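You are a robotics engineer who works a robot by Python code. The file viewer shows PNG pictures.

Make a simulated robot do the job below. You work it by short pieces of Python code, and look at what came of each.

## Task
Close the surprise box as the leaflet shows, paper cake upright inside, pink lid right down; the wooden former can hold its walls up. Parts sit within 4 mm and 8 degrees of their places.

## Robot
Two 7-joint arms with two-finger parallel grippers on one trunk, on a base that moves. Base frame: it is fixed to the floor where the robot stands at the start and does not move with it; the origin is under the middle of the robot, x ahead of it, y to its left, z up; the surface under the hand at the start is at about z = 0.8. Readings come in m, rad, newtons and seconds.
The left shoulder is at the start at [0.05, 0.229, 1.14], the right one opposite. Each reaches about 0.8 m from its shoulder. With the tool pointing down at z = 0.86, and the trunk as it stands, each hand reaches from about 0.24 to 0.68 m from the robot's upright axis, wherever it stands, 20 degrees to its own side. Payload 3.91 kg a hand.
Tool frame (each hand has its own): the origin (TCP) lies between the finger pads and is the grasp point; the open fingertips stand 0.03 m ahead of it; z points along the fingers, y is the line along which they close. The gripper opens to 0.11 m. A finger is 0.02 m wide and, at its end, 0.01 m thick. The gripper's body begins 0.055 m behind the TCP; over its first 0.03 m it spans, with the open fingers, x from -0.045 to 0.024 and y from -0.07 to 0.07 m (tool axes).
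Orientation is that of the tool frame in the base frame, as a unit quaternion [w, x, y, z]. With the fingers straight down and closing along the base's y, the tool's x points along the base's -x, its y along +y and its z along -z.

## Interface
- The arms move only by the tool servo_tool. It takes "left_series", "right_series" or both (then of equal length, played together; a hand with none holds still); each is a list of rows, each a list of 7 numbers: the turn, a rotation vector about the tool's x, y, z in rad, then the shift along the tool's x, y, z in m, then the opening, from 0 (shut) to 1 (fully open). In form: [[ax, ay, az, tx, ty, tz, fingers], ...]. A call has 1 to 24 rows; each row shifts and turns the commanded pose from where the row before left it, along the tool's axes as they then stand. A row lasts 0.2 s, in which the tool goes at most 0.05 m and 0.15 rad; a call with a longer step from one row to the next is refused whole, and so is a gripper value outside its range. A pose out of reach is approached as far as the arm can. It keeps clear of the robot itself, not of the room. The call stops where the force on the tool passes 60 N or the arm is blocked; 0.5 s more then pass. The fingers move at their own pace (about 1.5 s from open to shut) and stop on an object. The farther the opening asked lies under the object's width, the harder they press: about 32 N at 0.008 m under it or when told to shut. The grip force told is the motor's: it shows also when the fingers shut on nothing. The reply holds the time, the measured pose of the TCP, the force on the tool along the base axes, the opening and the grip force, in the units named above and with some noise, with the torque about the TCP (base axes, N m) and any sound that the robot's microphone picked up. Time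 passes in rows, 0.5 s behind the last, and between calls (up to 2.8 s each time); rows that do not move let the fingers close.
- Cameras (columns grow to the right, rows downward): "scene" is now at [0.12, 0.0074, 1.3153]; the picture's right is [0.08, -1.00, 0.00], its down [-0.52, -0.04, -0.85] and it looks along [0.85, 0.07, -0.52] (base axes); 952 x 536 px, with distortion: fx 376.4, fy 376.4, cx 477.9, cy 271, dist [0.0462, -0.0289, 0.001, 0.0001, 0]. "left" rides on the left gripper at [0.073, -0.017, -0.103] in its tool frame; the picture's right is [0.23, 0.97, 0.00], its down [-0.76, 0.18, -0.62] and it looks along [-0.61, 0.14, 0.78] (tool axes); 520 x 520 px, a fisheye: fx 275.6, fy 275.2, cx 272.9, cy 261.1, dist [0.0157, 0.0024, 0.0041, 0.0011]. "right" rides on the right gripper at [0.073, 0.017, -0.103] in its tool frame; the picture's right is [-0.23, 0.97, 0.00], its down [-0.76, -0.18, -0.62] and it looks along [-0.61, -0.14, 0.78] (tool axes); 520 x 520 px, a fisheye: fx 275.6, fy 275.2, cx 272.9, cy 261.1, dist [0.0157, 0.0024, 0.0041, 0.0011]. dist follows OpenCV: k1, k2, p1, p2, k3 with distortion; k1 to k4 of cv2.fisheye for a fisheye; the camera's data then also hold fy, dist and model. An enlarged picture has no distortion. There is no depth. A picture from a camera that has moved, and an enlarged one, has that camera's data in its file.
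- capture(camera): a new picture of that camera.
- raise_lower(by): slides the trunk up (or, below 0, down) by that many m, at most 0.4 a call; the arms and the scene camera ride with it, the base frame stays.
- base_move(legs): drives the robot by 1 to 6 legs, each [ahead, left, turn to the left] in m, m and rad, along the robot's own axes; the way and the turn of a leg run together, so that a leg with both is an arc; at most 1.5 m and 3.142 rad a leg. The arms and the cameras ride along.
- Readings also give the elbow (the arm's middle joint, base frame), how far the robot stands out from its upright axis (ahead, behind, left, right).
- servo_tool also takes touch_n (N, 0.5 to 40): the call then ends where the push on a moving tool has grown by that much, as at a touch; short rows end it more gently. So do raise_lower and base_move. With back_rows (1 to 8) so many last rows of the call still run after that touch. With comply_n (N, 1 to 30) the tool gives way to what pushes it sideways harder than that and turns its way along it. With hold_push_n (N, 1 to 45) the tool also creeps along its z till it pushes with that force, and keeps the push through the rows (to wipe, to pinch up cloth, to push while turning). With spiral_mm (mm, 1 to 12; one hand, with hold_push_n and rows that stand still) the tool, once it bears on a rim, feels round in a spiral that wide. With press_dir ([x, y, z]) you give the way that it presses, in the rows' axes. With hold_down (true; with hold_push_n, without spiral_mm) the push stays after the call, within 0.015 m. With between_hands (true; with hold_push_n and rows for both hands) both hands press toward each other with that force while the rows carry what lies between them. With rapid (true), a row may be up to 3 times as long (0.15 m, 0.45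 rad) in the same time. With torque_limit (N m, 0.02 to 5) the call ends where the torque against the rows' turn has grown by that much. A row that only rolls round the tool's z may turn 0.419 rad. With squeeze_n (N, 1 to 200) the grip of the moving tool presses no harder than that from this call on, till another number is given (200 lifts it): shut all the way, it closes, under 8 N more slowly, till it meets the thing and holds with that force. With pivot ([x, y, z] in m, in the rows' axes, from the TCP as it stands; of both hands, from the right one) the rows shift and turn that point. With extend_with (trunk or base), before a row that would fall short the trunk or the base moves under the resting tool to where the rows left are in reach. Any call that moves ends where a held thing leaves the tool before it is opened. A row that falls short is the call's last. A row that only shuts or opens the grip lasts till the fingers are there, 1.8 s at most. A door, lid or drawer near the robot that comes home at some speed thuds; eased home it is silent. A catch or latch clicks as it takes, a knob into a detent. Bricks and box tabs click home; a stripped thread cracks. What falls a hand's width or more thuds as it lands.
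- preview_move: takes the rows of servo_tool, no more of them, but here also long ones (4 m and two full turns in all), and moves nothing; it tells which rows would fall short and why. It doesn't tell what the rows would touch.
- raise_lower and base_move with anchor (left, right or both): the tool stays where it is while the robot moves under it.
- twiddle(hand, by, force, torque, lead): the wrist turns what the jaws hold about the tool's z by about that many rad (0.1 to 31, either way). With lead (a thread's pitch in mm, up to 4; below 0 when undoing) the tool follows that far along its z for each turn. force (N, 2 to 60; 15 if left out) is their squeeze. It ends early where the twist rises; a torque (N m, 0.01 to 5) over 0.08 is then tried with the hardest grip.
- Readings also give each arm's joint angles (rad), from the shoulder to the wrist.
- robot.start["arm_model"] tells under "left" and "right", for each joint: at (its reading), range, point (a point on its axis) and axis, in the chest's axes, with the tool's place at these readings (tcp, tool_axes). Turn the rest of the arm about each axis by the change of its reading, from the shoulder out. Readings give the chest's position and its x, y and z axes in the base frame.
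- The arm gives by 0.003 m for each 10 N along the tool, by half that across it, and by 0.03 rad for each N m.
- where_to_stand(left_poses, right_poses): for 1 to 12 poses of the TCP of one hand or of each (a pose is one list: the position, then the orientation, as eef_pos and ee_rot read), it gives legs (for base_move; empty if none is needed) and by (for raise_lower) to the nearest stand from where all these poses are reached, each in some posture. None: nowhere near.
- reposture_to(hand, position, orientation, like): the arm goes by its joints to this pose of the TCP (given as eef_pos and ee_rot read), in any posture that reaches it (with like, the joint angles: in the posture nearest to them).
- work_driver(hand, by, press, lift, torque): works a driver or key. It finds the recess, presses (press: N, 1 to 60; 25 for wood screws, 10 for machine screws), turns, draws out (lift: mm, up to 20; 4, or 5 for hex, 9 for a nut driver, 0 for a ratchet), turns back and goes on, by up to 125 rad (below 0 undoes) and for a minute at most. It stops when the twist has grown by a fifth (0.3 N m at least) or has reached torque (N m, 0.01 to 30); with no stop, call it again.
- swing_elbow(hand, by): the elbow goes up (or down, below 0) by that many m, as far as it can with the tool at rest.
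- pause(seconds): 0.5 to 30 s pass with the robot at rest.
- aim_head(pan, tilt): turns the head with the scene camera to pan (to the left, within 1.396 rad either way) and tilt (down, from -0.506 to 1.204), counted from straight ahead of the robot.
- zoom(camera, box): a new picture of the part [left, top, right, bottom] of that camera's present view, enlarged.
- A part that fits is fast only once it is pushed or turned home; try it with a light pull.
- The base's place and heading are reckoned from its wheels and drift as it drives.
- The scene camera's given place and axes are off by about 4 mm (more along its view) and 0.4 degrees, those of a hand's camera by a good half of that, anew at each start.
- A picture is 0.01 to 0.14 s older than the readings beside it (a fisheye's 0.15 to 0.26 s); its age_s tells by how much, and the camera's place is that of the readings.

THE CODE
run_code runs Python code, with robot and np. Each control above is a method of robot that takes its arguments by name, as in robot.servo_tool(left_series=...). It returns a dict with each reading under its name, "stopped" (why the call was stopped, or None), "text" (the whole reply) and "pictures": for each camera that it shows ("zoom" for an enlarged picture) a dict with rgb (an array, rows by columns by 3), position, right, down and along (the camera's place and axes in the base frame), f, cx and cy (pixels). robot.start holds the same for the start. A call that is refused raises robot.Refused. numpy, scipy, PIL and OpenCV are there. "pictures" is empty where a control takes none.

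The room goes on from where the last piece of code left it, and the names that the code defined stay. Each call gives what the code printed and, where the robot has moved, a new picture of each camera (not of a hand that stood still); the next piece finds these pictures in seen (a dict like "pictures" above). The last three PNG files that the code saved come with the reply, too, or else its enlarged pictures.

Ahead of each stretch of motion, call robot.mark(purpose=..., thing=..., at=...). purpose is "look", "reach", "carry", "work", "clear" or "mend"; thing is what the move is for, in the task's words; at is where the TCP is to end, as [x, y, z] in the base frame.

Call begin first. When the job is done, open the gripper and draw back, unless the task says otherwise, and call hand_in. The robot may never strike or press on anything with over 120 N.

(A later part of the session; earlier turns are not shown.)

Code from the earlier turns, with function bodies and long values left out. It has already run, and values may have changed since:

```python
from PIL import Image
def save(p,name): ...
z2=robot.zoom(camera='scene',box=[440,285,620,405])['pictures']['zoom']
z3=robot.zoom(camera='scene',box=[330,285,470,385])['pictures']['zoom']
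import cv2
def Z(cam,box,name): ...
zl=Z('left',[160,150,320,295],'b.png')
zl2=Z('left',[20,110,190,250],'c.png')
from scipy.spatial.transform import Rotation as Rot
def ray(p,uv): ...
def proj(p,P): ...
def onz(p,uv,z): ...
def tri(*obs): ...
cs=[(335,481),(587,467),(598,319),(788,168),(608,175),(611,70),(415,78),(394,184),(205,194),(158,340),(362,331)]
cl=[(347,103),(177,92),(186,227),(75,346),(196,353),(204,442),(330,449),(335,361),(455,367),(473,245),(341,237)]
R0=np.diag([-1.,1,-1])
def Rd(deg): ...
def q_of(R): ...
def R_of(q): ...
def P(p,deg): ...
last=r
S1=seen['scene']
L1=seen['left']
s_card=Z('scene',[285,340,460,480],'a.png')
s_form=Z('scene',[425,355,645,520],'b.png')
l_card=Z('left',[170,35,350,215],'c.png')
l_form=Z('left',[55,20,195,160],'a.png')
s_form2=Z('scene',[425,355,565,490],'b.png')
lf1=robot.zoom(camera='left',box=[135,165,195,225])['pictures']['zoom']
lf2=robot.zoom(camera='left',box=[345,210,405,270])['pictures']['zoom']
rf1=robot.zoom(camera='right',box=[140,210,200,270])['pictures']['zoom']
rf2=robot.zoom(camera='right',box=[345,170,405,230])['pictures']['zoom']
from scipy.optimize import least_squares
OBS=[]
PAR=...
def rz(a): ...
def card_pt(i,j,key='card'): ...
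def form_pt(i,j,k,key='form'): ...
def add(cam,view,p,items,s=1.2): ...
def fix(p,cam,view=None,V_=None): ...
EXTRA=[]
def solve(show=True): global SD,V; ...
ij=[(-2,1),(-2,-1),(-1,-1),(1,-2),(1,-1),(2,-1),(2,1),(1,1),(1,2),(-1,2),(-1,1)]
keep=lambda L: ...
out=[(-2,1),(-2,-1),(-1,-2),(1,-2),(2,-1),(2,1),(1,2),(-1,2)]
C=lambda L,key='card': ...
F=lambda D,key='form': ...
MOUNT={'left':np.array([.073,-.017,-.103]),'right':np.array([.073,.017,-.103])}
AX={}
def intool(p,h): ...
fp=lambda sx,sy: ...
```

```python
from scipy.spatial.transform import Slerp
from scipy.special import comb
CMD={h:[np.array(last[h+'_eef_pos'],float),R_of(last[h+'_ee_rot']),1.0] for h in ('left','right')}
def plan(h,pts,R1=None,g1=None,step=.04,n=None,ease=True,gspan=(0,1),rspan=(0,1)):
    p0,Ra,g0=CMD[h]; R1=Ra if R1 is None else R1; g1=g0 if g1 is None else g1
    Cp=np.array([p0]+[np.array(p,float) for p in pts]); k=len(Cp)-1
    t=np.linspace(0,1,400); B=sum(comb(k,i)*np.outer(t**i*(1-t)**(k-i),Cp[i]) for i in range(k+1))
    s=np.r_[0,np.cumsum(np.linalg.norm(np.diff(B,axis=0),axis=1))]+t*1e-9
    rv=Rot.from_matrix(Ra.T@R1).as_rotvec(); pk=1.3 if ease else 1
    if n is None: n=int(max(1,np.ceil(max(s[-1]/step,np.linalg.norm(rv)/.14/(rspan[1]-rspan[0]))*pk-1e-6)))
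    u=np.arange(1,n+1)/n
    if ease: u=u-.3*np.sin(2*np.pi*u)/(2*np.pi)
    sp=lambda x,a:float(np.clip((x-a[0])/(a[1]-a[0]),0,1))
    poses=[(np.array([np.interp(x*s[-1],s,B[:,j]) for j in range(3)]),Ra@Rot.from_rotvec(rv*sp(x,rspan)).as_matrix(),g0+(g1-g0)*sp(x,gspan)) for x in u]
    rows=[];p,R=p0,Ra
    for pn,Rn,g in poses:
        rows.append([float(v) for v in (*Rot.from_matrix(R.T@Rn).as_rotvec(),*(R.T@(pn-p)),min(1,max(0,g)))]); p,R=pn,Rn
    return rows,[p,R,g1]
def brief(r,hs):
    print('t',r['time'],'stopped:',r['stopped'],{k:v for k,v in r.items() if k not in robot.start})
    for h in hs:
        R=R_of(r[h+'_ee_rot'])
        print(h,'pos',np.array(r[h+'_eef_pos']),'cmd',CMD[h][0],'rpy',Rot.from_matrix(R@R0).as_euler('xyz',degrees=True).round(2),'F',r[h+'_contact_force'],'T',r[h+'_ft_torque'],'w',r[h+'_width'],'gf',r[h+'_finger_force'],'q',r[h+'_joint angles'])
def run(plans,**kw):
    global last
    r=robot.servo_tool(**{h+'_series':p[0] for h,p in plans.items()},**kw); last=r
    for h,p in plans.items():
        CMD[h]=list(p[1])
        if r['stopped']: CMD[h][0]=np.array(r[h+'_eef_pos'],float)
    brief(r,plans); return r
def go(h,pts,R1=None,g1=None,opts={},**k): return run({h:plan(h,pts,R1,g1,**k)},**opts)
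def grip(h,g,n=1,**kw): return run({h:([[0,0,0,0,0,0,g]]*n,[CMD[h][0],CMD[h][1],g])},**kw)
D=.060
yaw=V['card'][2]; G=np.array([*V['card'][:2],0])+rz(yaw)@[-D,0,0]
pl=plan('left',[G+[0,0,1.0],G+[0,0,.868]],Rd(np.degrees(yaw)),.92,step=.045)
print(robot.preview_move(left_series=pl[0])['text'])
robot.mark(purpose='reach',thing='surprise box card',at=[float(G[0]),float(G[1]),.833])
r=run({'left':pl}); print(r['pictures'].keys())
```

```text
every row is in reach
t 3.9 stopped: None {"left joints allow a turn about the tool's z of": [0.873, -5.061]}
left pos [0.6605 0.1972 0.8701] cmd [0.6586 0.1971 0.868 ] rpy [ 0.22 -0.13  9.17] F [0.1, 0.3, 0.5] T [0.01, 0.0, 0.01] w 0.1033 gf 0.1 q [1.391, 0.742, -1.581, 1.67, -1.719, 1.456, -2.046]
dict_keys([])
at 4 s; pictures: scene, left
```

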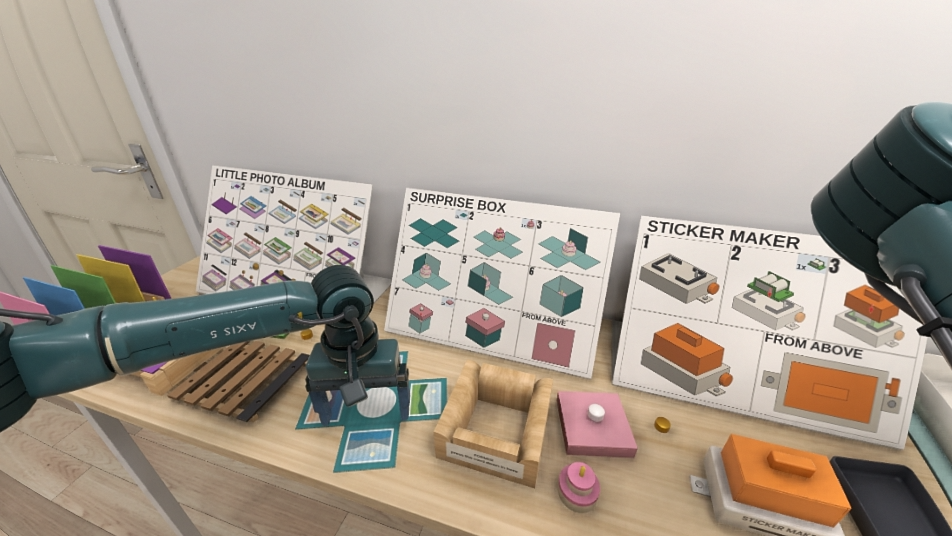

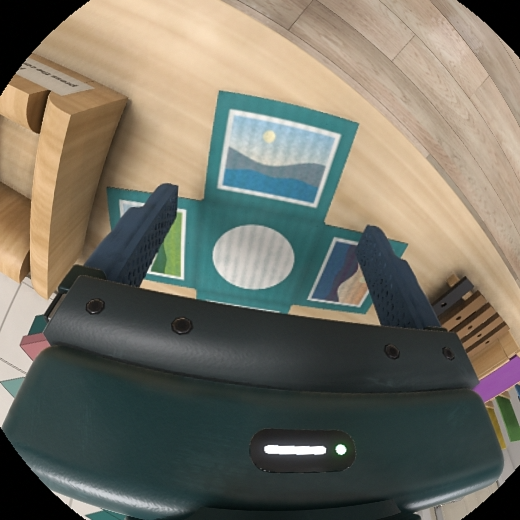

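```python
def ov(p,cam,pts,name,view=None,sc=2):
    q=fix(p,cam,view); im=cv2.resize(p['rgb'],None,fx=sc,fy=sc,interpolation=cv2.INTER_CUBIC)
    uv=proj(q,pts)
    for u,v in uv:
        if abs(u)<5000 and abs(v)<5000: cv2.circle(im,(int(round((u+.5)*sc-.5)),int(round((v+.5)*sc-.5))),5,(255,0,0),1)
    Image.fromarray(im).save(name); return uv.round(1)
rr=robot.zoom(camera='left',box=[190,70,375,255]); l2=rr['pictures']['zoom']; print(rr['text'])
l2b=robot.zoom(camera='left',box=[10,60,210,300])['pictures']['zoom']
print(l2['position'],CMD['left'][0]+CMD['left'][1]@MOUNT['left'])
print(ov(l2,'left',[card_pt(*a)(V) for a in [(-2,1),(-2,-1),(-1,1),(-1,-1)]],'a.png'))
print(ov(l2b,'left',[form_pt(*a)(V) for a in [(-2,2,0),(-2,2,1),(2,2,1),(-2,1,1)]]+[card_pt(-1,-2)(V)],'b.png'))
```

```text
2.23 times; it has an f, cx and cy of its own
[0.5895 0.1685 0.9706] [0.5893 0.1685 0.971 ]
[[455.6 197.4]
 [ 99.   98.9]
 [348.5 458.8]
 [ 74.1 403.2]]
[[329.8 310.9]
 [253.9 317.2]
 [239.9 518.1]
 [159.5 260.8]
 [318.8 407.6]]
at 4 s; pictures: a.png, b.png
```

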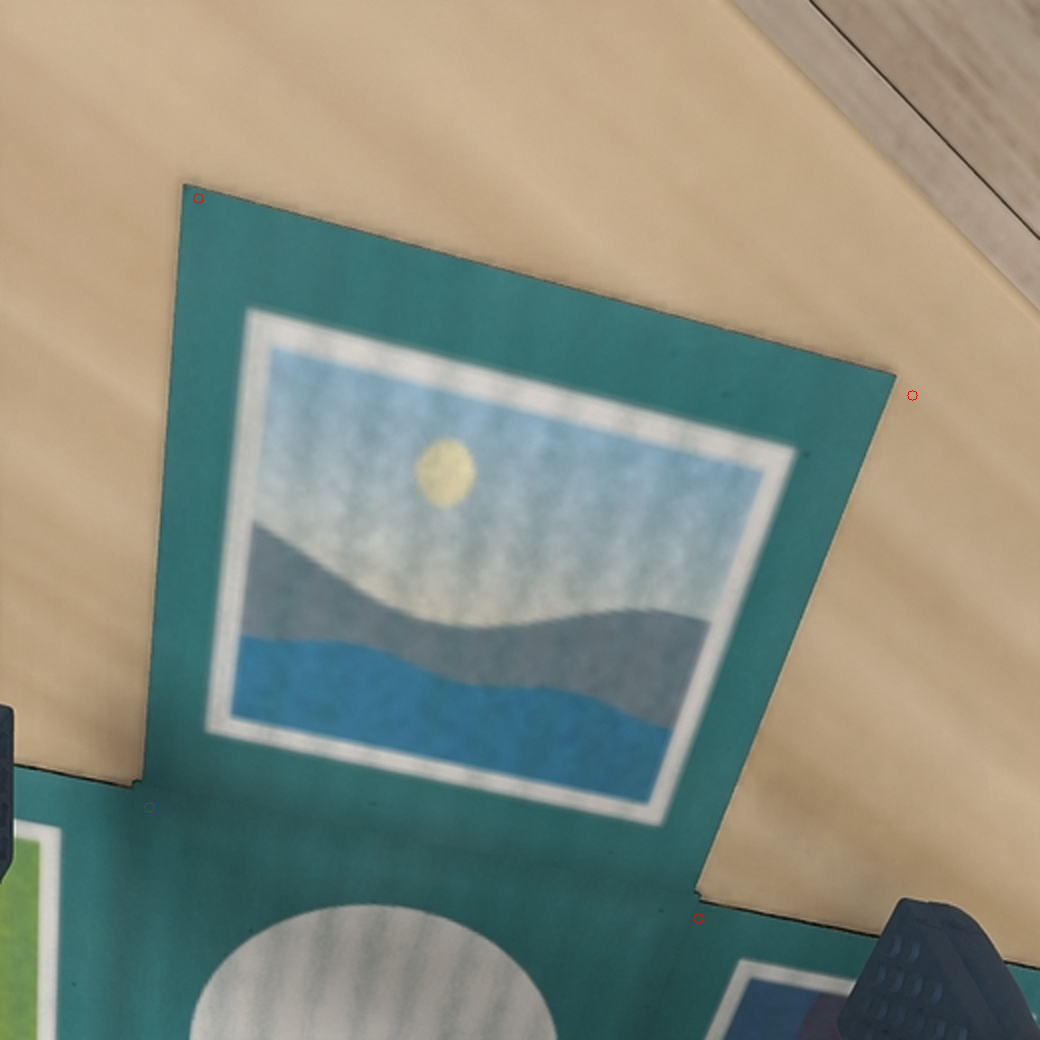

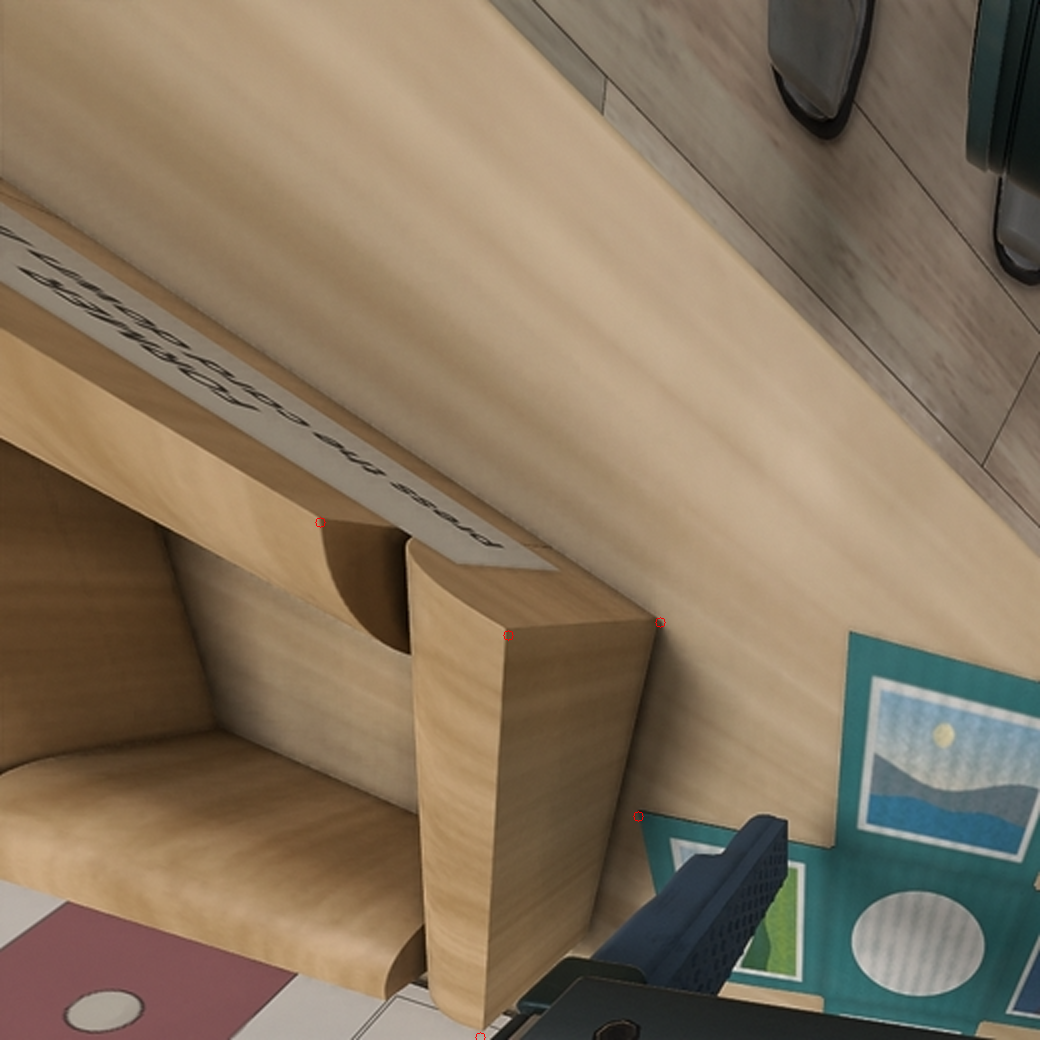

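```python
H=lambda u,v,sc=2:((u+.5)/sc-.5,(v+.5)/sc-.5)
add('left','l2',l2,[(card_pt(-2,1),H(895,376)),(card_pt(-2,-1),H(184,184))],1)
add('left','l2',l2b,[(card_pt(-1,-2),H(640,811))]+F({(-2,2,0):H(659,620),(-2,2,1):H(506,628),(2,2,1):H(484,1031),(-2,1,1):H(323,520),(1,-1,0):H(219,730)}),1)
solve(False); print({k:V[k] for k in ('zt','card','cardsz','form','formsz','v_l2')},SD['zt'])
yaw=V['card'][2]; G=np.array([*V['card'][:2],0])+rz(yaw)@[-D,0,0]; zt=V['zt'][0]
r=go('left',[G+[0,0,zt+.04]],Rd(np.degrees(yaw)),.86,n=3)
r=go('left',[G+[0,0,zt+.024]],n=12,ease=False,opts=dict(touch_n=3)); print(r['text'])
```

```text
{'zt': array([0.7979]), 'card': array([0.7189, 0.2059, 0.1634]), 'cardsz': array([0.0429, 0.1185]), 'form': array([ 0.6839,  0.0017, -0.2178]), 'formsz': array([0.0731, 0.045 , 0.0595]), 'v_l2': array([-0.    ,  0.0004,  0.0001,  0.0002, -0.0001, -0.0018])} [0.002]
t 5.3 stopped: None {"left joints allow a turn about the tool's z of": [0.873, -5.061]}
left pos [0.6606 0.1962 0.8382] cmd [0.6597 0.1961 0.8379] rpy [ 0.11 -0.01  9.18] F [0.4, 0.3, -0.5] T [0.01, -0.01, -0.03] w 0.094 gf 0.1 q [1.358, 0.721, -1.628, 1.632, -1.745, 1.388, -2.051]
t 7.5 stopped: stopped in row 9 (left hand): the force on the tool changed by as much as was asked; the commanded pose now lies on the row's line, as far along as the tool got {"left joints allow a turn about the tool's z of": [0.873, -5.061], 'stopped in row 9 (left hand)': "the force on the tool changed by as much as was asked; the commanded pose now lies on the row's line, as far along as the tool got"}
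left pos [0.6613 0.1978 0.83  ] cmd [0.6613 0.1978 0.83  ] rpy [ 0.11 -0.01  9.18] F [-0.5, 0.5, 1.1] T [-0.06, -0.02, 0.01] w 0.094 gf 0.0 q [1.344, 0.719, -1.634, 1.623, -1.756, 1.372, -2.056]
time: 7.5
left_eef_pos: [0.6613, 0.1978, 0.83]
left_ee_rot: [0.0, -0.08, 0.997, 0.001]
left_contact_force: [-0.5, 0.5, 1.1]
left_ft_torque: [-0.06, -0.02, 0.01]
left_width: 0.094
left_finger_force: 0.0
left_joint angles: [1.344, 0.719, -1.634, 1.623, -1.756, 1.372, -2.056]
left_elbow: [0.4701, 0.4195, 1.0814]
right_eef_pos: [0.5875, -0.5263, 1.0461]
right_ee_rot: [-0.001, -0.001, 1.0, 0.0]
right_contact_force: [1.4, 0.2, 0.2]
right_ft_torque: [0.01, 0.01, 0.0]
right_width: 0.1099
right_finger_force: 0.0
right_joint angles: [1.937, -0.051, 1.689, 1.496, 1.197, 1.504, 1.731]
right_elbow: [0.5233, -0.2332, 1.2496]
left joints allow a turn about the tool's z of: [0.873, -5.061]
trunk travel left (down, up): [-0.36, 0.143]
robot x, y, heading: [0.1774, 0.0002, 0.0]
stands out: [0.529, 0.295, 0.482, 0.596]
chest position: [0.1793, -0.0006, 1.1391]
chest axes: [[1.0, 0.0024, 0.0001], [-0.0024, 1.0, 0.0], [-0.0001, 0.0, 1.0]]
head pan, tilt: [0.08, 0.546]
stopped in row 9 (left hand): the force on the tool changed by as much as was asked; the commanded pose now lies on the row's line, as far along as the tool got
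at 8 s; pictures: scene, left
```

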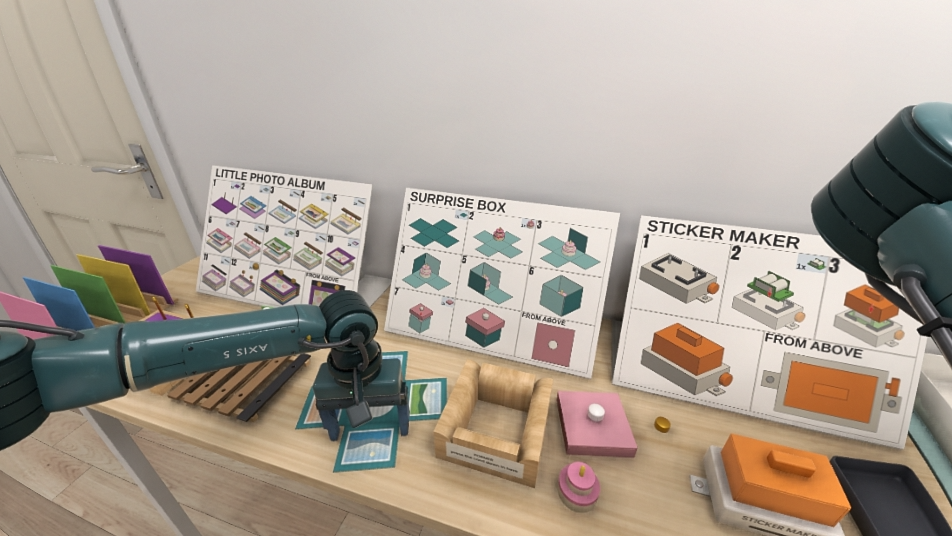

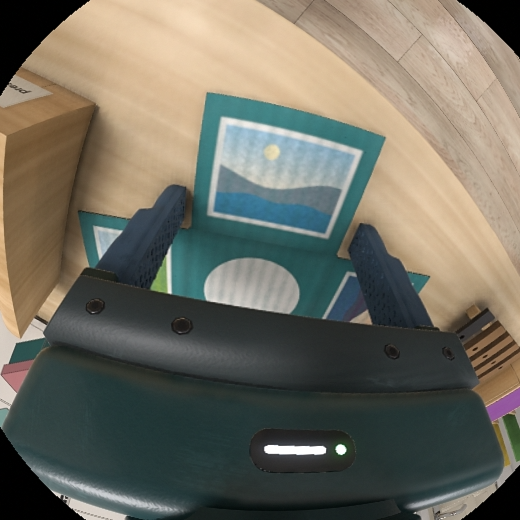

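```python
PAR['zt']=([.8],[.0005])
rows=[[0.0015,0,0,0,0,.0007,.86]]+[[0,0,0,0,0,0,.6]]
CMD['left'][0]=np.array([.6605,.1968,.8293]); CMD['left'][1]=CMD['left'][1]@Rot.from_rotvec([.0015,0,0]).as_matrix()
r=run({'left':(rows,[CMD['left'][0],CMD['left'][1],.6])},squeeze_n=14)
l3=robot.zoom(camera='left',box=[160,70,400,310])['pictures']['zoom']
print(ov(l3,'left',[card_pt(*a)(V) for a in [(-2,1),(-2,-1),(-1,1),(-1,-1)]],'a.png'))
```

```text
t 8.6 stopped: None {"left joints allow a turn about the tool's z of": [0.873, -5.061]}
left pos [0.6604 0.1969 0.8298] cmd [0.6605 0.1968 0.8293] rpy [-0.01 -0.11  9.18] F [-0.1, -0.2, 3.2] T [0.02, 0.02, -0.01] w 0.0847 gf 11.8 q [1.344, 0.721, -1.634, 1.627, -1.758, 1.37, -2.053]
[[455.7 187. ]
 [117.4  95.4]
 [348.8 414.7]
 [103.  368.4]]
at 9 s; pictures: scene, left, a.png
```

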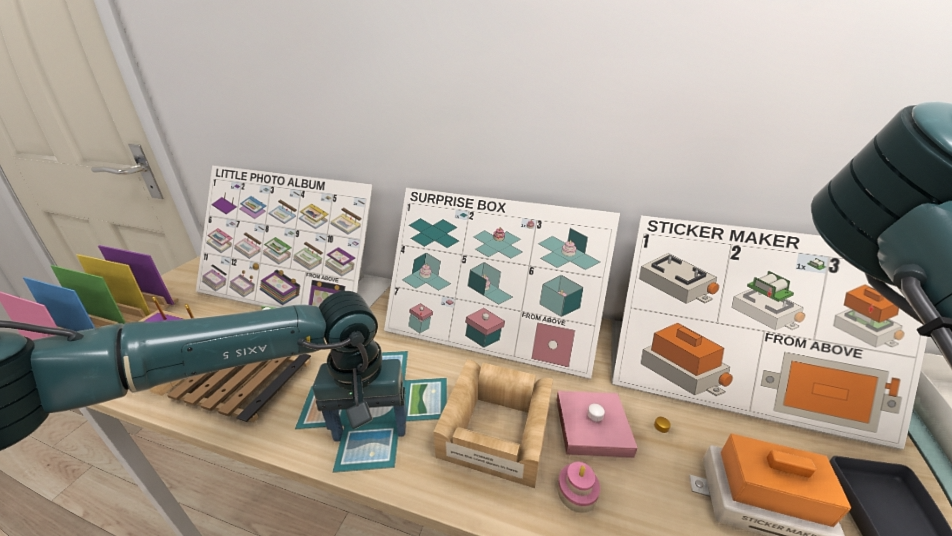

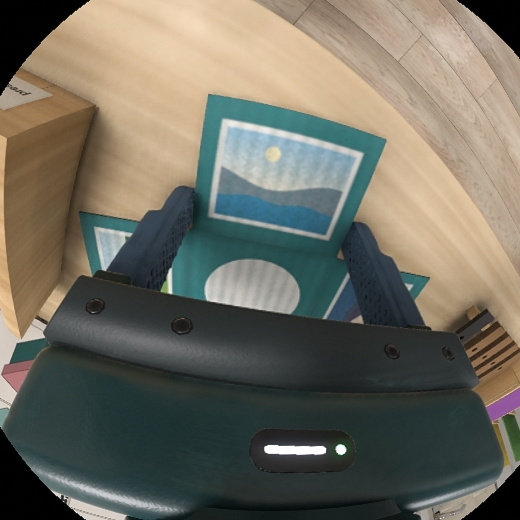

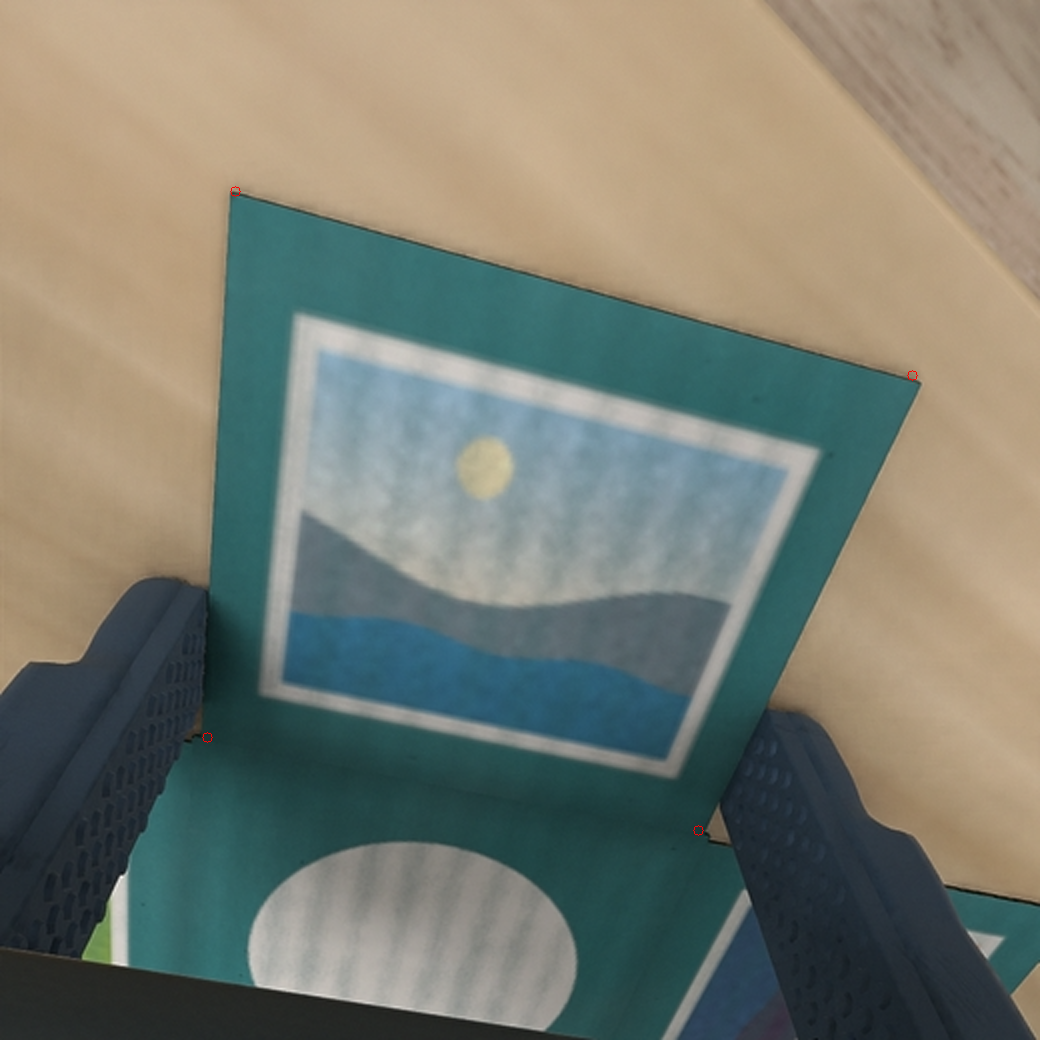

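```python
add('left','l3',l3,[(card_pt(-2,1),H(921,383)),(card_pt(-2,-1),H(231,193))],2.5)
solve(False); print({k:V[k] for k in ('zt','card','cardsz','form','formsz','v_l3')})
fy=V['form'][2]; T=np.array([*V['form'][:2],0])+rz(fy)@[-D,0,0]
robot.mark(purpose='carry',thing='surprise box card',at=[float(T[0]),float(T[1]),.89])
r=go('left',[CMD['left'][0]+[0,0,.035]],n=5)
Z('scene',[280,310,480,480],'a.png');
```

```text
{'zt': array([0.7999]), 'card': array([0.7182, 0.2057, 0.1634]), 'cardsz': array([0.0428, 0.1181]), 'form': array([ 0.6833,  0.0023, -0.2179]), 'formsz': array([0.0729, 0.0449, 0.0592]), 'v_l3': array([-0.0001, -0.0001, -0.0004, -0.0001,  0.    ,  0.    ])}
t 10.0 stopped: None {"left joints allow a turn about the tool's z of": [0.873, -5.061]}
left pos [0.6587 0.197  0.8653] cmd [0.6605 0.1968 0.8643] rpy [-0.01 -0.11  9.29] F [0.1, 0.5, -0.2] T [0.02, -0.03, -0.02] w 0.0847 gf 12.2 q [1.398, 0.738, -1.602, 1.667, -1.714, 1.436, -2.042]
at 10 s; pictures: scene, left, a.png
```

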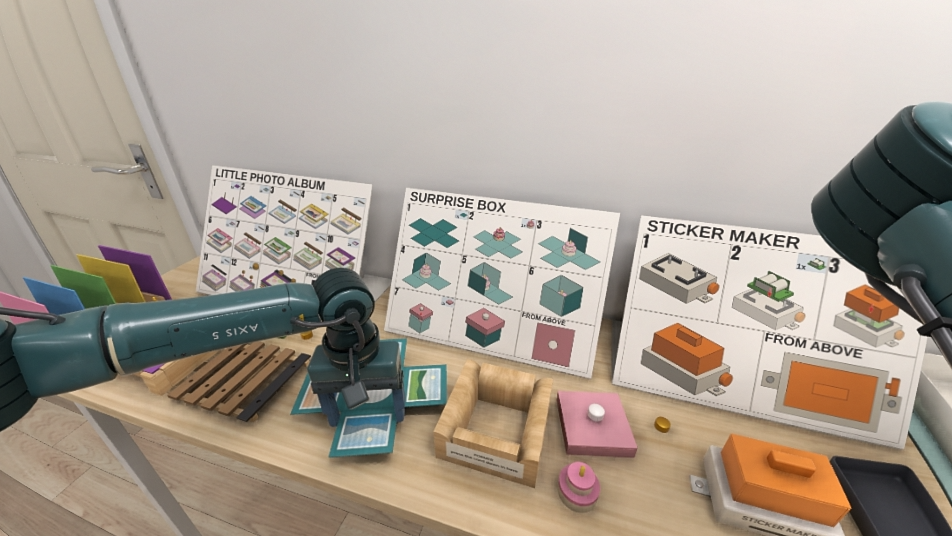

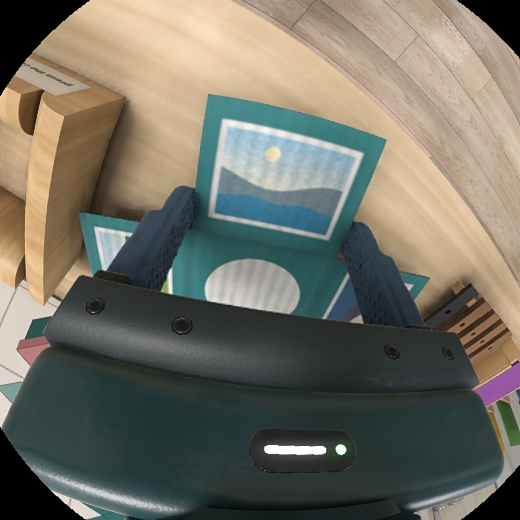

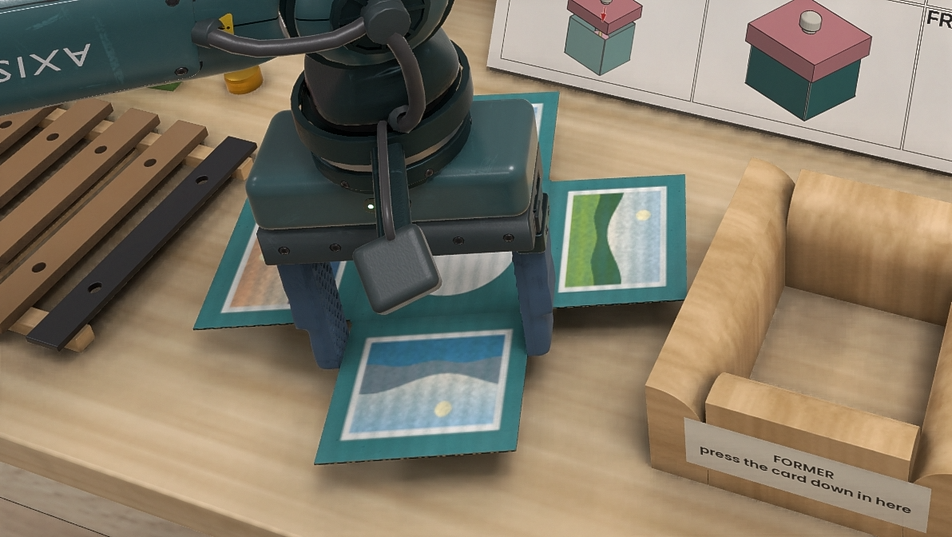

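```python
q=fix(intool(l3,'left'),'left'); a=onz(q,H(921,383),.029); b=onz(q,H(231,193),.029); print(a,b,np.linalg.norm(a-b))
cin=(a+b)/2-[V['cardsz'][1],0,0]; print('card centre in tool',cin)
Sq=fix(S1,'scene','s1'); print('board',onz(Sq,(385,330),.8),onz(Sq,(592,377),.8))
print('candle',tri((fix(z2,'scene','s0'),(633,348)),(fix(zl2,'left','l0'),(174,227)),(fix(s_form,'scene','s1'),(633,361)),(fix(l_form,'left','l1'),(197,189))))
Rf=Rd(np.degrees(fy)); T=np.array([*V['form'][:2],0])-Rf@[cin[0],cin[1],0]
p=CMD['left'][0]
pl=plan('left',[p+[0,0,.06],p+[-.01,-.01,.07],T+[0,.01,.935],T+[0,0,.899]],Rf,n=14,rspan=(.15,.9))
print(robot.preview_move(left_series=pl[0])['text'])
pp,RR=CMD['left'][:2]
for row in pl[0]:
    pp=pp+RR@row[3:6]; RR=RR@Rot.from_rotvec(row[:3]).as_matrix(); print(pp)
```

```text
[0.0587 0.0436 0.029 ] [ 0.0589 -0.0433  0.029 ] 0.08695974120090146
card centre in tool [-0.0593  0.0002  0.029 ]
board [0.9001 0.2461 0.8   ] [ 0.8056 -0.1671  0.8   ]
candle (array([ 0.5955, -0.1092,  0.8591]), array([0.0004, 0.0001, 0.0004, 0.0004]))
every row is in reach
[0.6603 0.1966 0.8761]
[0.6596 0.1951 0.8887]
[0.6579 0.1902 0.9021]
[0.6547 0.179  0.9136]
[0.6508 0.1623 0.921 ]
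[0.6466 0.1428 0.9249]
[0.6425 0.1219 0.9265]
[0.6387 0.1008 0.9264]
[0.6352 0.0808 0.9249]
[0.6322 0.0625 0.9223]
[0.6297 0.0465 0.9188]
[0.6276 0.033  0.9142]
[0.6261 0.0219 0.9082]
[0.6254 0.0149 0.899 ]
at 10 s; pictures: scene
```

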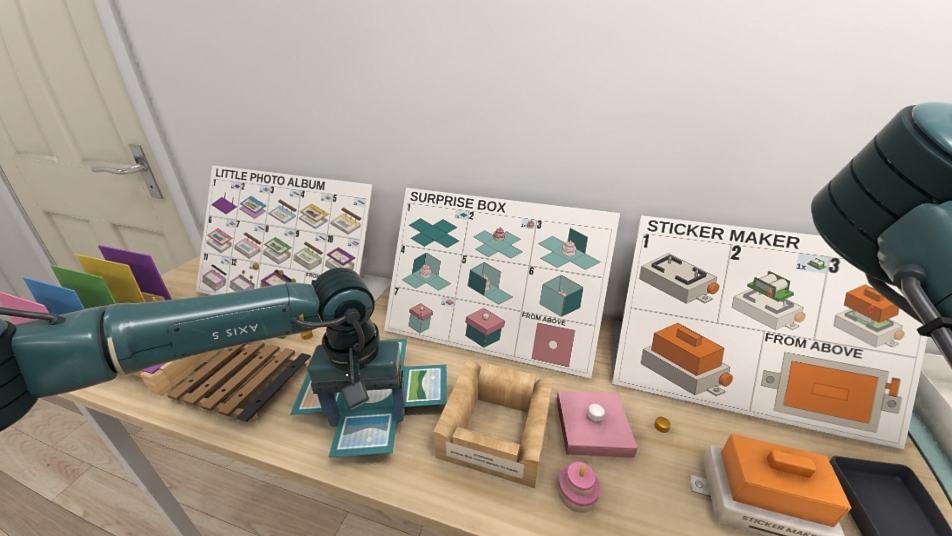

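```python
r=run({'left':pl})
l4=robot.zoom(camera='left',box=[140,90,420,300])['pictures']['zoom']
s4=robot.zoom(camera='scene',box=[400,340,600,500])['pictures']['zoom']
pts=[form_pt(*a)(V) for a in [(-2,2,1),(-2,-2,1),(-2,2,0),(-2,-2,0),(2,2,1),(2,-2,1),(-2,1,1),(-2,-1,1)]]
print(ov(l4,'left',pts,'a.png')); print(ov(s4,'scene',pts,'b.png','s1',1))
print(l4['position'],CMD['left'][0]+CMD['left'][1]@MOUNT['left'])
```

```text
t 13.1 stopped: None {"left joints allow a turn about the tool's z of": [0.873, -5.236]}
left pos [0.6252 0.0163 0.8971] cmd [0.6254 0.0149 0.899 ] rpy [  0.09   0.24 -12.4 ] F [-0.3, -0.1, -0.3] T [0.01, 0.02, 0.0] w 0.0847 gf 12.0 q [1.45, 0.288, -1.583, 1.6, -1.686, 1.531, -2.046]
[[431.8 324.2]
 [ 42.3 237.3]
 [388.6 266.5]
 [ 92.9 194.9]
 [309.5 530.4]
 [ 60.6 496.9]
 [365.3 309.4]
 [126.2 256. ]]
[[251.7 309.1]
 [606.3 409.7]
 [258.9 396.4]
 [593.2 497. ]
 [364.6  65.6]
 [656.4 132. ]
 [315.9 327.4]
 [534.2 389.2]]
[0.5505 0.014  1.0006] [0.5505 0.0141 1.002 ]
at 13 s; pictures: scene, left, a.png, b.png
```

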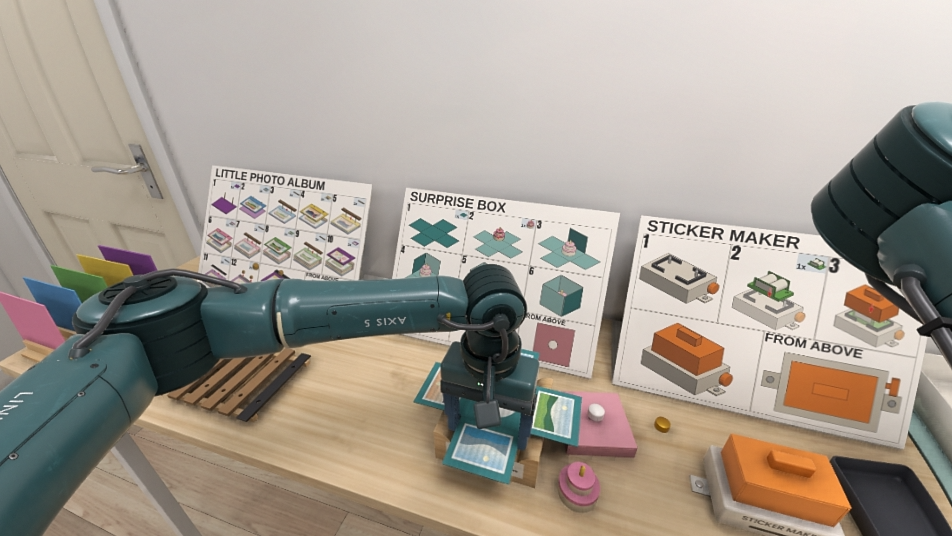

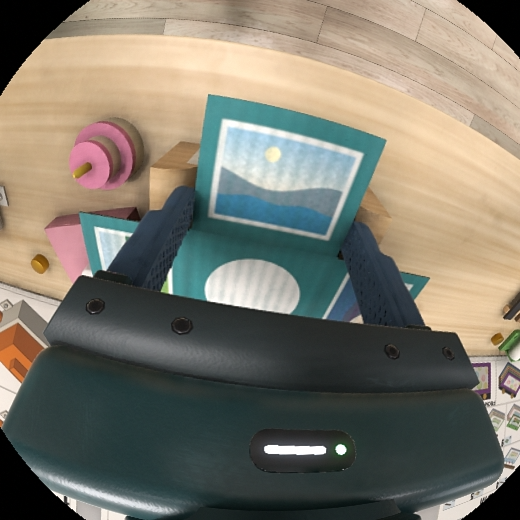

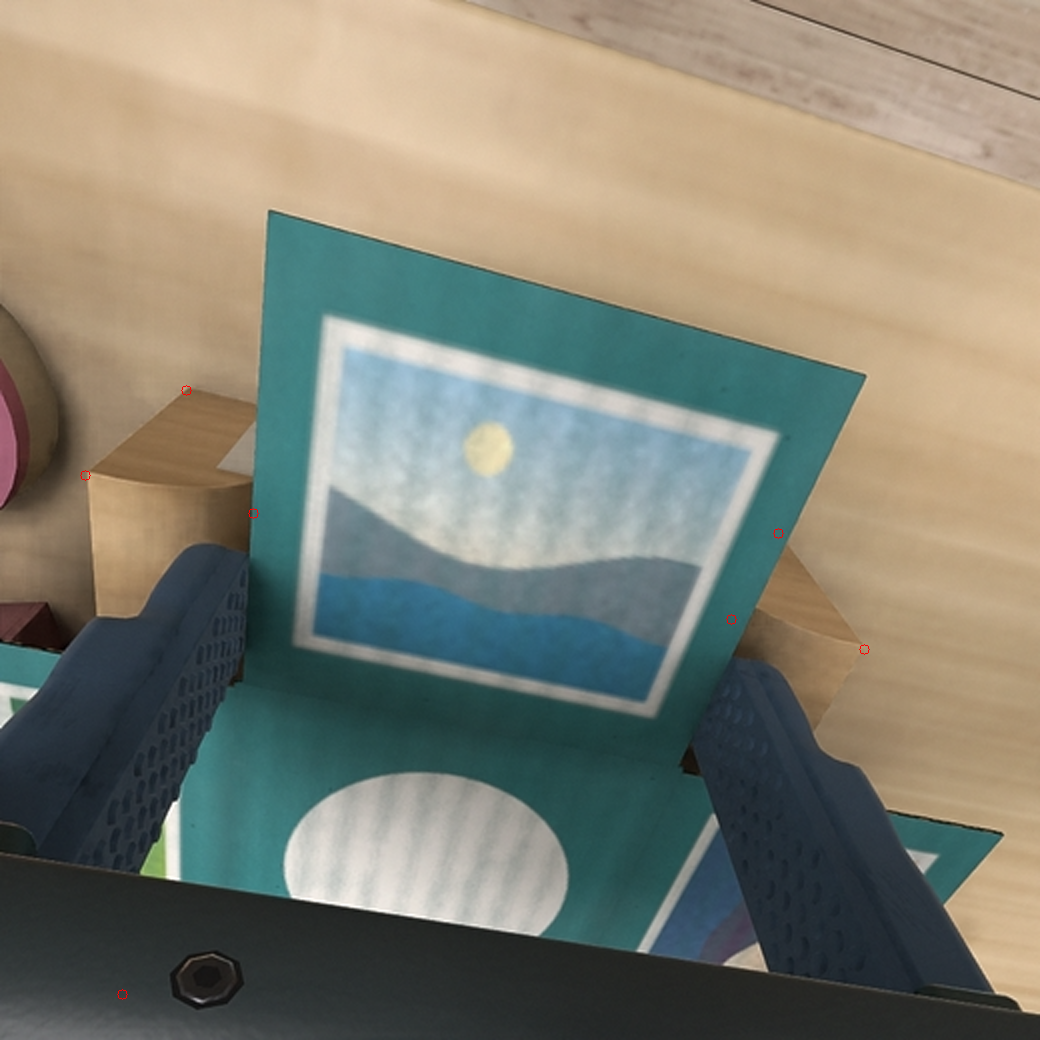

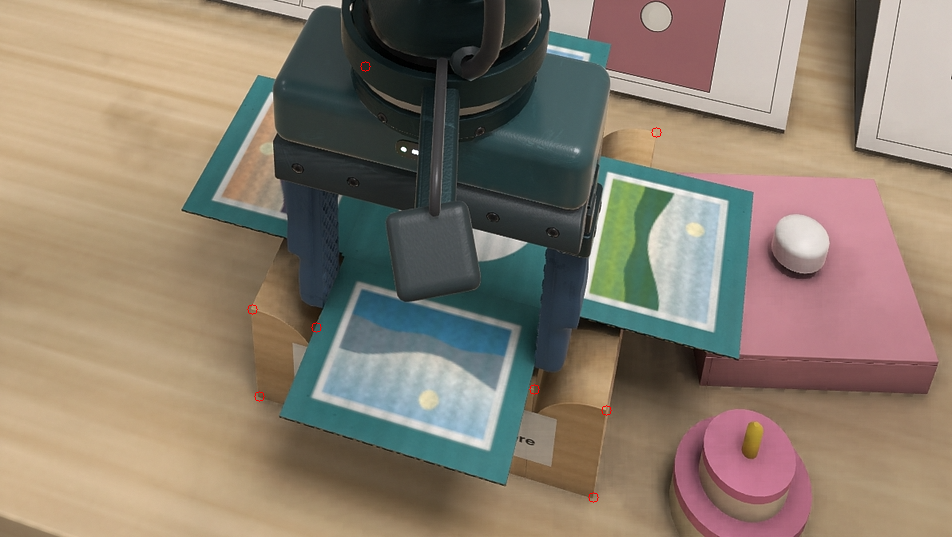

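```python
q=fix(intool(l4,'left'),'left')
for z in (.038,.039,.040):
    a=onz(q,H(862,646),z); b=onz(q,H(88,472),z); print(z,a,b,np.linalg.norm(a-b),'centre',(a+b)/2-[V['formsz'][0],0,0], np.degrees(np.arctan2(*(a-b)[:2])))
for uv in [(865,376),(269,210),(1002,834)]: print(onz(q,H(*uv),.029))
def fitcard(p,cam,view,uvs):
    q=fix(p,cam,view); w,L=V['cardsz']; g=lambda k:np.sign(k)*(L if abs(k)==2 else w)
    M=np.array([[g(i),g(j),0] for (i,j),u in zip(out,uvs) if u]); U=np.array([u for u in uvs if u])
    s=least_squares(lambda x:(proj(q,x[:3]+Rot.from_euler('xyz',x[3:]).apply(M))-U).ravel(),[.68,0,.87,0,0,-.2])
    print('card',s.x[:3],np.degrees(s.x[3:]),'res',np.abs(s.fun).max(),'rel former',rz(-V['form'][2])@(s.x[:3]-[*V['form'][:2],0]),np.degrees(s.x[5]-V['form'][2]))
fitcard(s4,'scene','s1',[(279,417),(505,485),(739,359),(754,191),(610,43),None,(258,75),(182,211)])
add('left','l4',l4,F({(-2,2,1):H(862,646),(-2,-2,1):H(88,472),(-2,-2,0):H(189,388)}),1)
solve(False); print({k:V[k] for k in ('zt','card','cardsz','form','formsz','v_l4')})
l4c=robot.zoom(camera='left',box=[35,105,175,245])['pictures']['zoom']
ov(l4c,'left',[[.5955,-.1092,.8591]],'a.png','l4')
```

```text
0.038 [0.0138 0.0715 0.038 ] [ 0.0144 -0.0726  0.038 ] 0.14403635271689497 centre [-0.0587 -0.0005  0.038 ] -0.2468078669379125
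0.039 [0.0134 0.0721 0.039 ] [ 0.014 -0.073  0.039] 0.14507207316651818 centre [-0.0592 -0.0004  0.039 ] -0.2468078669379144
0.04 [0.013  0.0728 0.04  ] [ 0.0136 -0.0734  0.04  ] 0.1461077936161414 centre [-0.0596 -0.0003  0.04  ] -0.24680786693791623
[0.0585 0.0435 0.029 ]
[ 0.0589 -0.0433  0.029 ]
[-0.0174  0.1187  0.029 ]
card [0.6829 0.0018 0.8682] [ -0.0272   0.4907 -12.4376] res 0.9116663247699535 rel former [-0.0003 -0.0005  0.8682] 0.04768081290855928
{'zt': array([0.7999]), 'card': array([0.7181, 0.2058, 0.163 ]), 'cardsz': array([0.0428, 0.1181]), 'form': array([ 0.6831,  0.0022, -0.2184]), 'formsz': array([0.0729, 0.0449, 0.0593]), 'v_l4': array([ 0.0001, -0.0001,  0.0005, -0.0001, -0.0001,  0.0001])}
at 13 s; pictures: a.png
```

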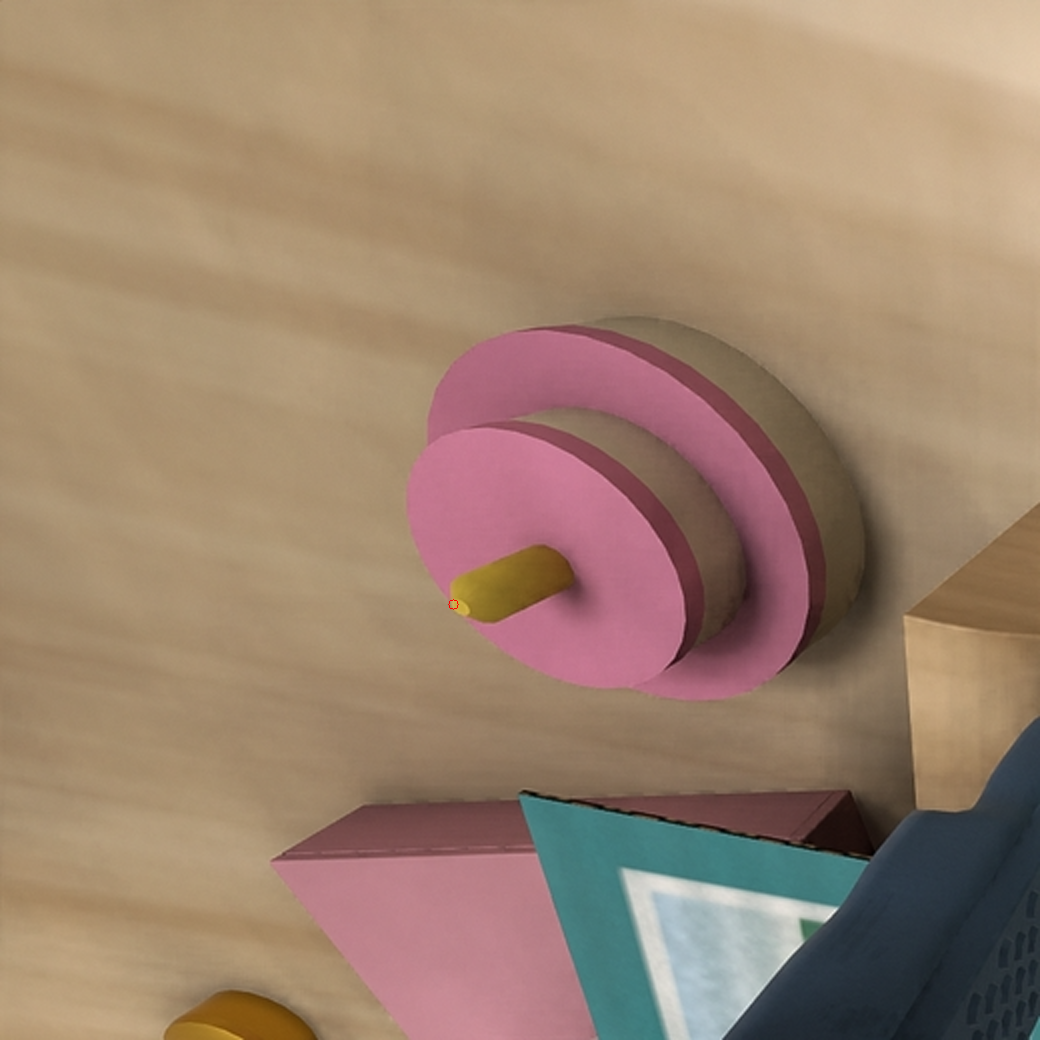

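```python
r=go('left',[CMD['left'][0]+[0,0,-.0077]],n=3)
robot.mark(purpose='clear',thing='surprise box card',at=[.60,.22,.97])
r=grip('left',.87)
PAR['lid']=([.694,-.14,.07],[1,1,1]); PAR['lidsz']=([.047,.022],[1,1])
def lid_pt(i,j,k,key='lid'):
    return lambda V: np.array([*V[key][:2],V['zt'][0]])+rz(V[key][2])@[i*V['lidsz'][0],j*V['lidsz'][0],k*V['lidsz'][1]]
LD=lambda D:[(lid_pt(*k),v) for k,v in D.items()]
add('scene','s1',s_form,LD({(1,1,1):(552,119),(1,-1,1):(750,125),(-1,-1,1):(810,302),(-1,1,1):(585,295),(-1,1,0):(579,324),(-1,-1,0):(801,332),(1,1,0):(548,149)}))
add('scene','s0',z2,LD({(1,1,1):(558,169),(1,-1,1):(771,174),(-1,-1,1):(826,324),(-1,1,1):(589,319),(-1,-1,0):(818,363)}))
add('left','l4',l4c,LD({(-1,-1,1):H(271,860),(-1,-1,0):H(366,805),(-1,1,0):H(849,790)}),1)
add('left','l1',l_form,LD({(-1,-1,1):(167,277),(1,-1,1):(234,406)}),1.5)
solve(False); print({k:V[k] for k in ('lid','lidsz','form','formsz')})
ql=fix(l4c,'left','l4'); qs=fix(s_form,'scene','s1')
top=[(ql,H(*u)) for u in [(407,495),(430,443),(490,427),(560,447),(640,510),(684,610),(667,668),(610,688),(520,660),(440,580)]]+[(qs,u) for u in [(583,385),(620,348),(672,395),(634,433)]]
low=[(ql,H(*u)) for u in [(428,430),(450,370),(540,329),(640,355),(740,440),(808,600),(778,674),(700,700)]]+[(qs,u) for u in [(554,410),(688,428),(630,482)]]
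for pts,z0 in ((top,.84),(low,.82)):
    s=least_squares(lambda x:[np.linalg.norm(onz(q,u,x[2])[:2]-x[:2])-x[3] for q,u in pts],[.595,-.109,z0,.02]); print(s.x,np.abs(s.fun).max())
print('knob top',tri((fix(z2,'scene','s0'),(689,211)),(fix(zl2,'left','l0'),(192,341)),(qs,(678,181)),(fix(l_form,'left','l1'),(240,359))))
print(onz(qs,(650,181),.838),onz(qs,(706,181),.838))
s5=robot.zoom(camera='scene',box=[400,340,600,500])['pictures']['zoom']; save(s5,'a.png')
```

```text
t 14.0 stopped: None {"left joints allow a turn about the tool's z of": [0.873, -5.236]}
left pos [0.6253 0.0158 0.8926] cmd [0.6254 0.0149 0.8913] rpy [  0.09   0.24 -12.4 ] F [-0.9, 0.2, -0.2] T [-0.02, 0.03, 0.01] w 0.0847 gf 12.0 q [1.44, 0.288, -1.59, 1.597, -1.696, 1.52, -2.047]
t 14.5 stopped: None {'left_mean force': [-0.48, -0.05, -0.21], 'right_mean force': [-0.09, -0.05, 0.11], "left joints allow a turn about the tool's z of": [0.873, -5.236]}
left pos [0.6252 0.0158 0.8924] cmd [0.6254 0.0149 0.8913] rpy [  0.09   0.24 -12.4 ] F [0.2, 0.3, 0.4] T [-0.03, -0.03, 0.0] w 0.0957 gf 0.1 q [1.44, 0.288, -1.59, 1.597, -1.696, 1.52, -2.047]
{'lid': array([ 0.7008, -0.149 ,  0.0477]), 'lidsz': array([0.0492, 0.0219]), 'form': array([ 0.6831,  0.0022, -0.2183]), 'formsz': array([0.0728, 0.0449, 0.0592])}
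[ 0.5963 -0.1098  0.8394  0.0173] 0.0005191397934169936
[ 0.5962 -0.1096  0.8219  0.0263] 0.0005487539563132707
knob top (array([ 0.6998, -0.1485,  0.8399]), array([0.0005, 0.0008, 0.0004, 0.0008]))
[ 0.6997 -0.1359  0.838 ] [ 0.702 -0.162  0.838]
at 15 s; pictures: scene, left, a.png
```

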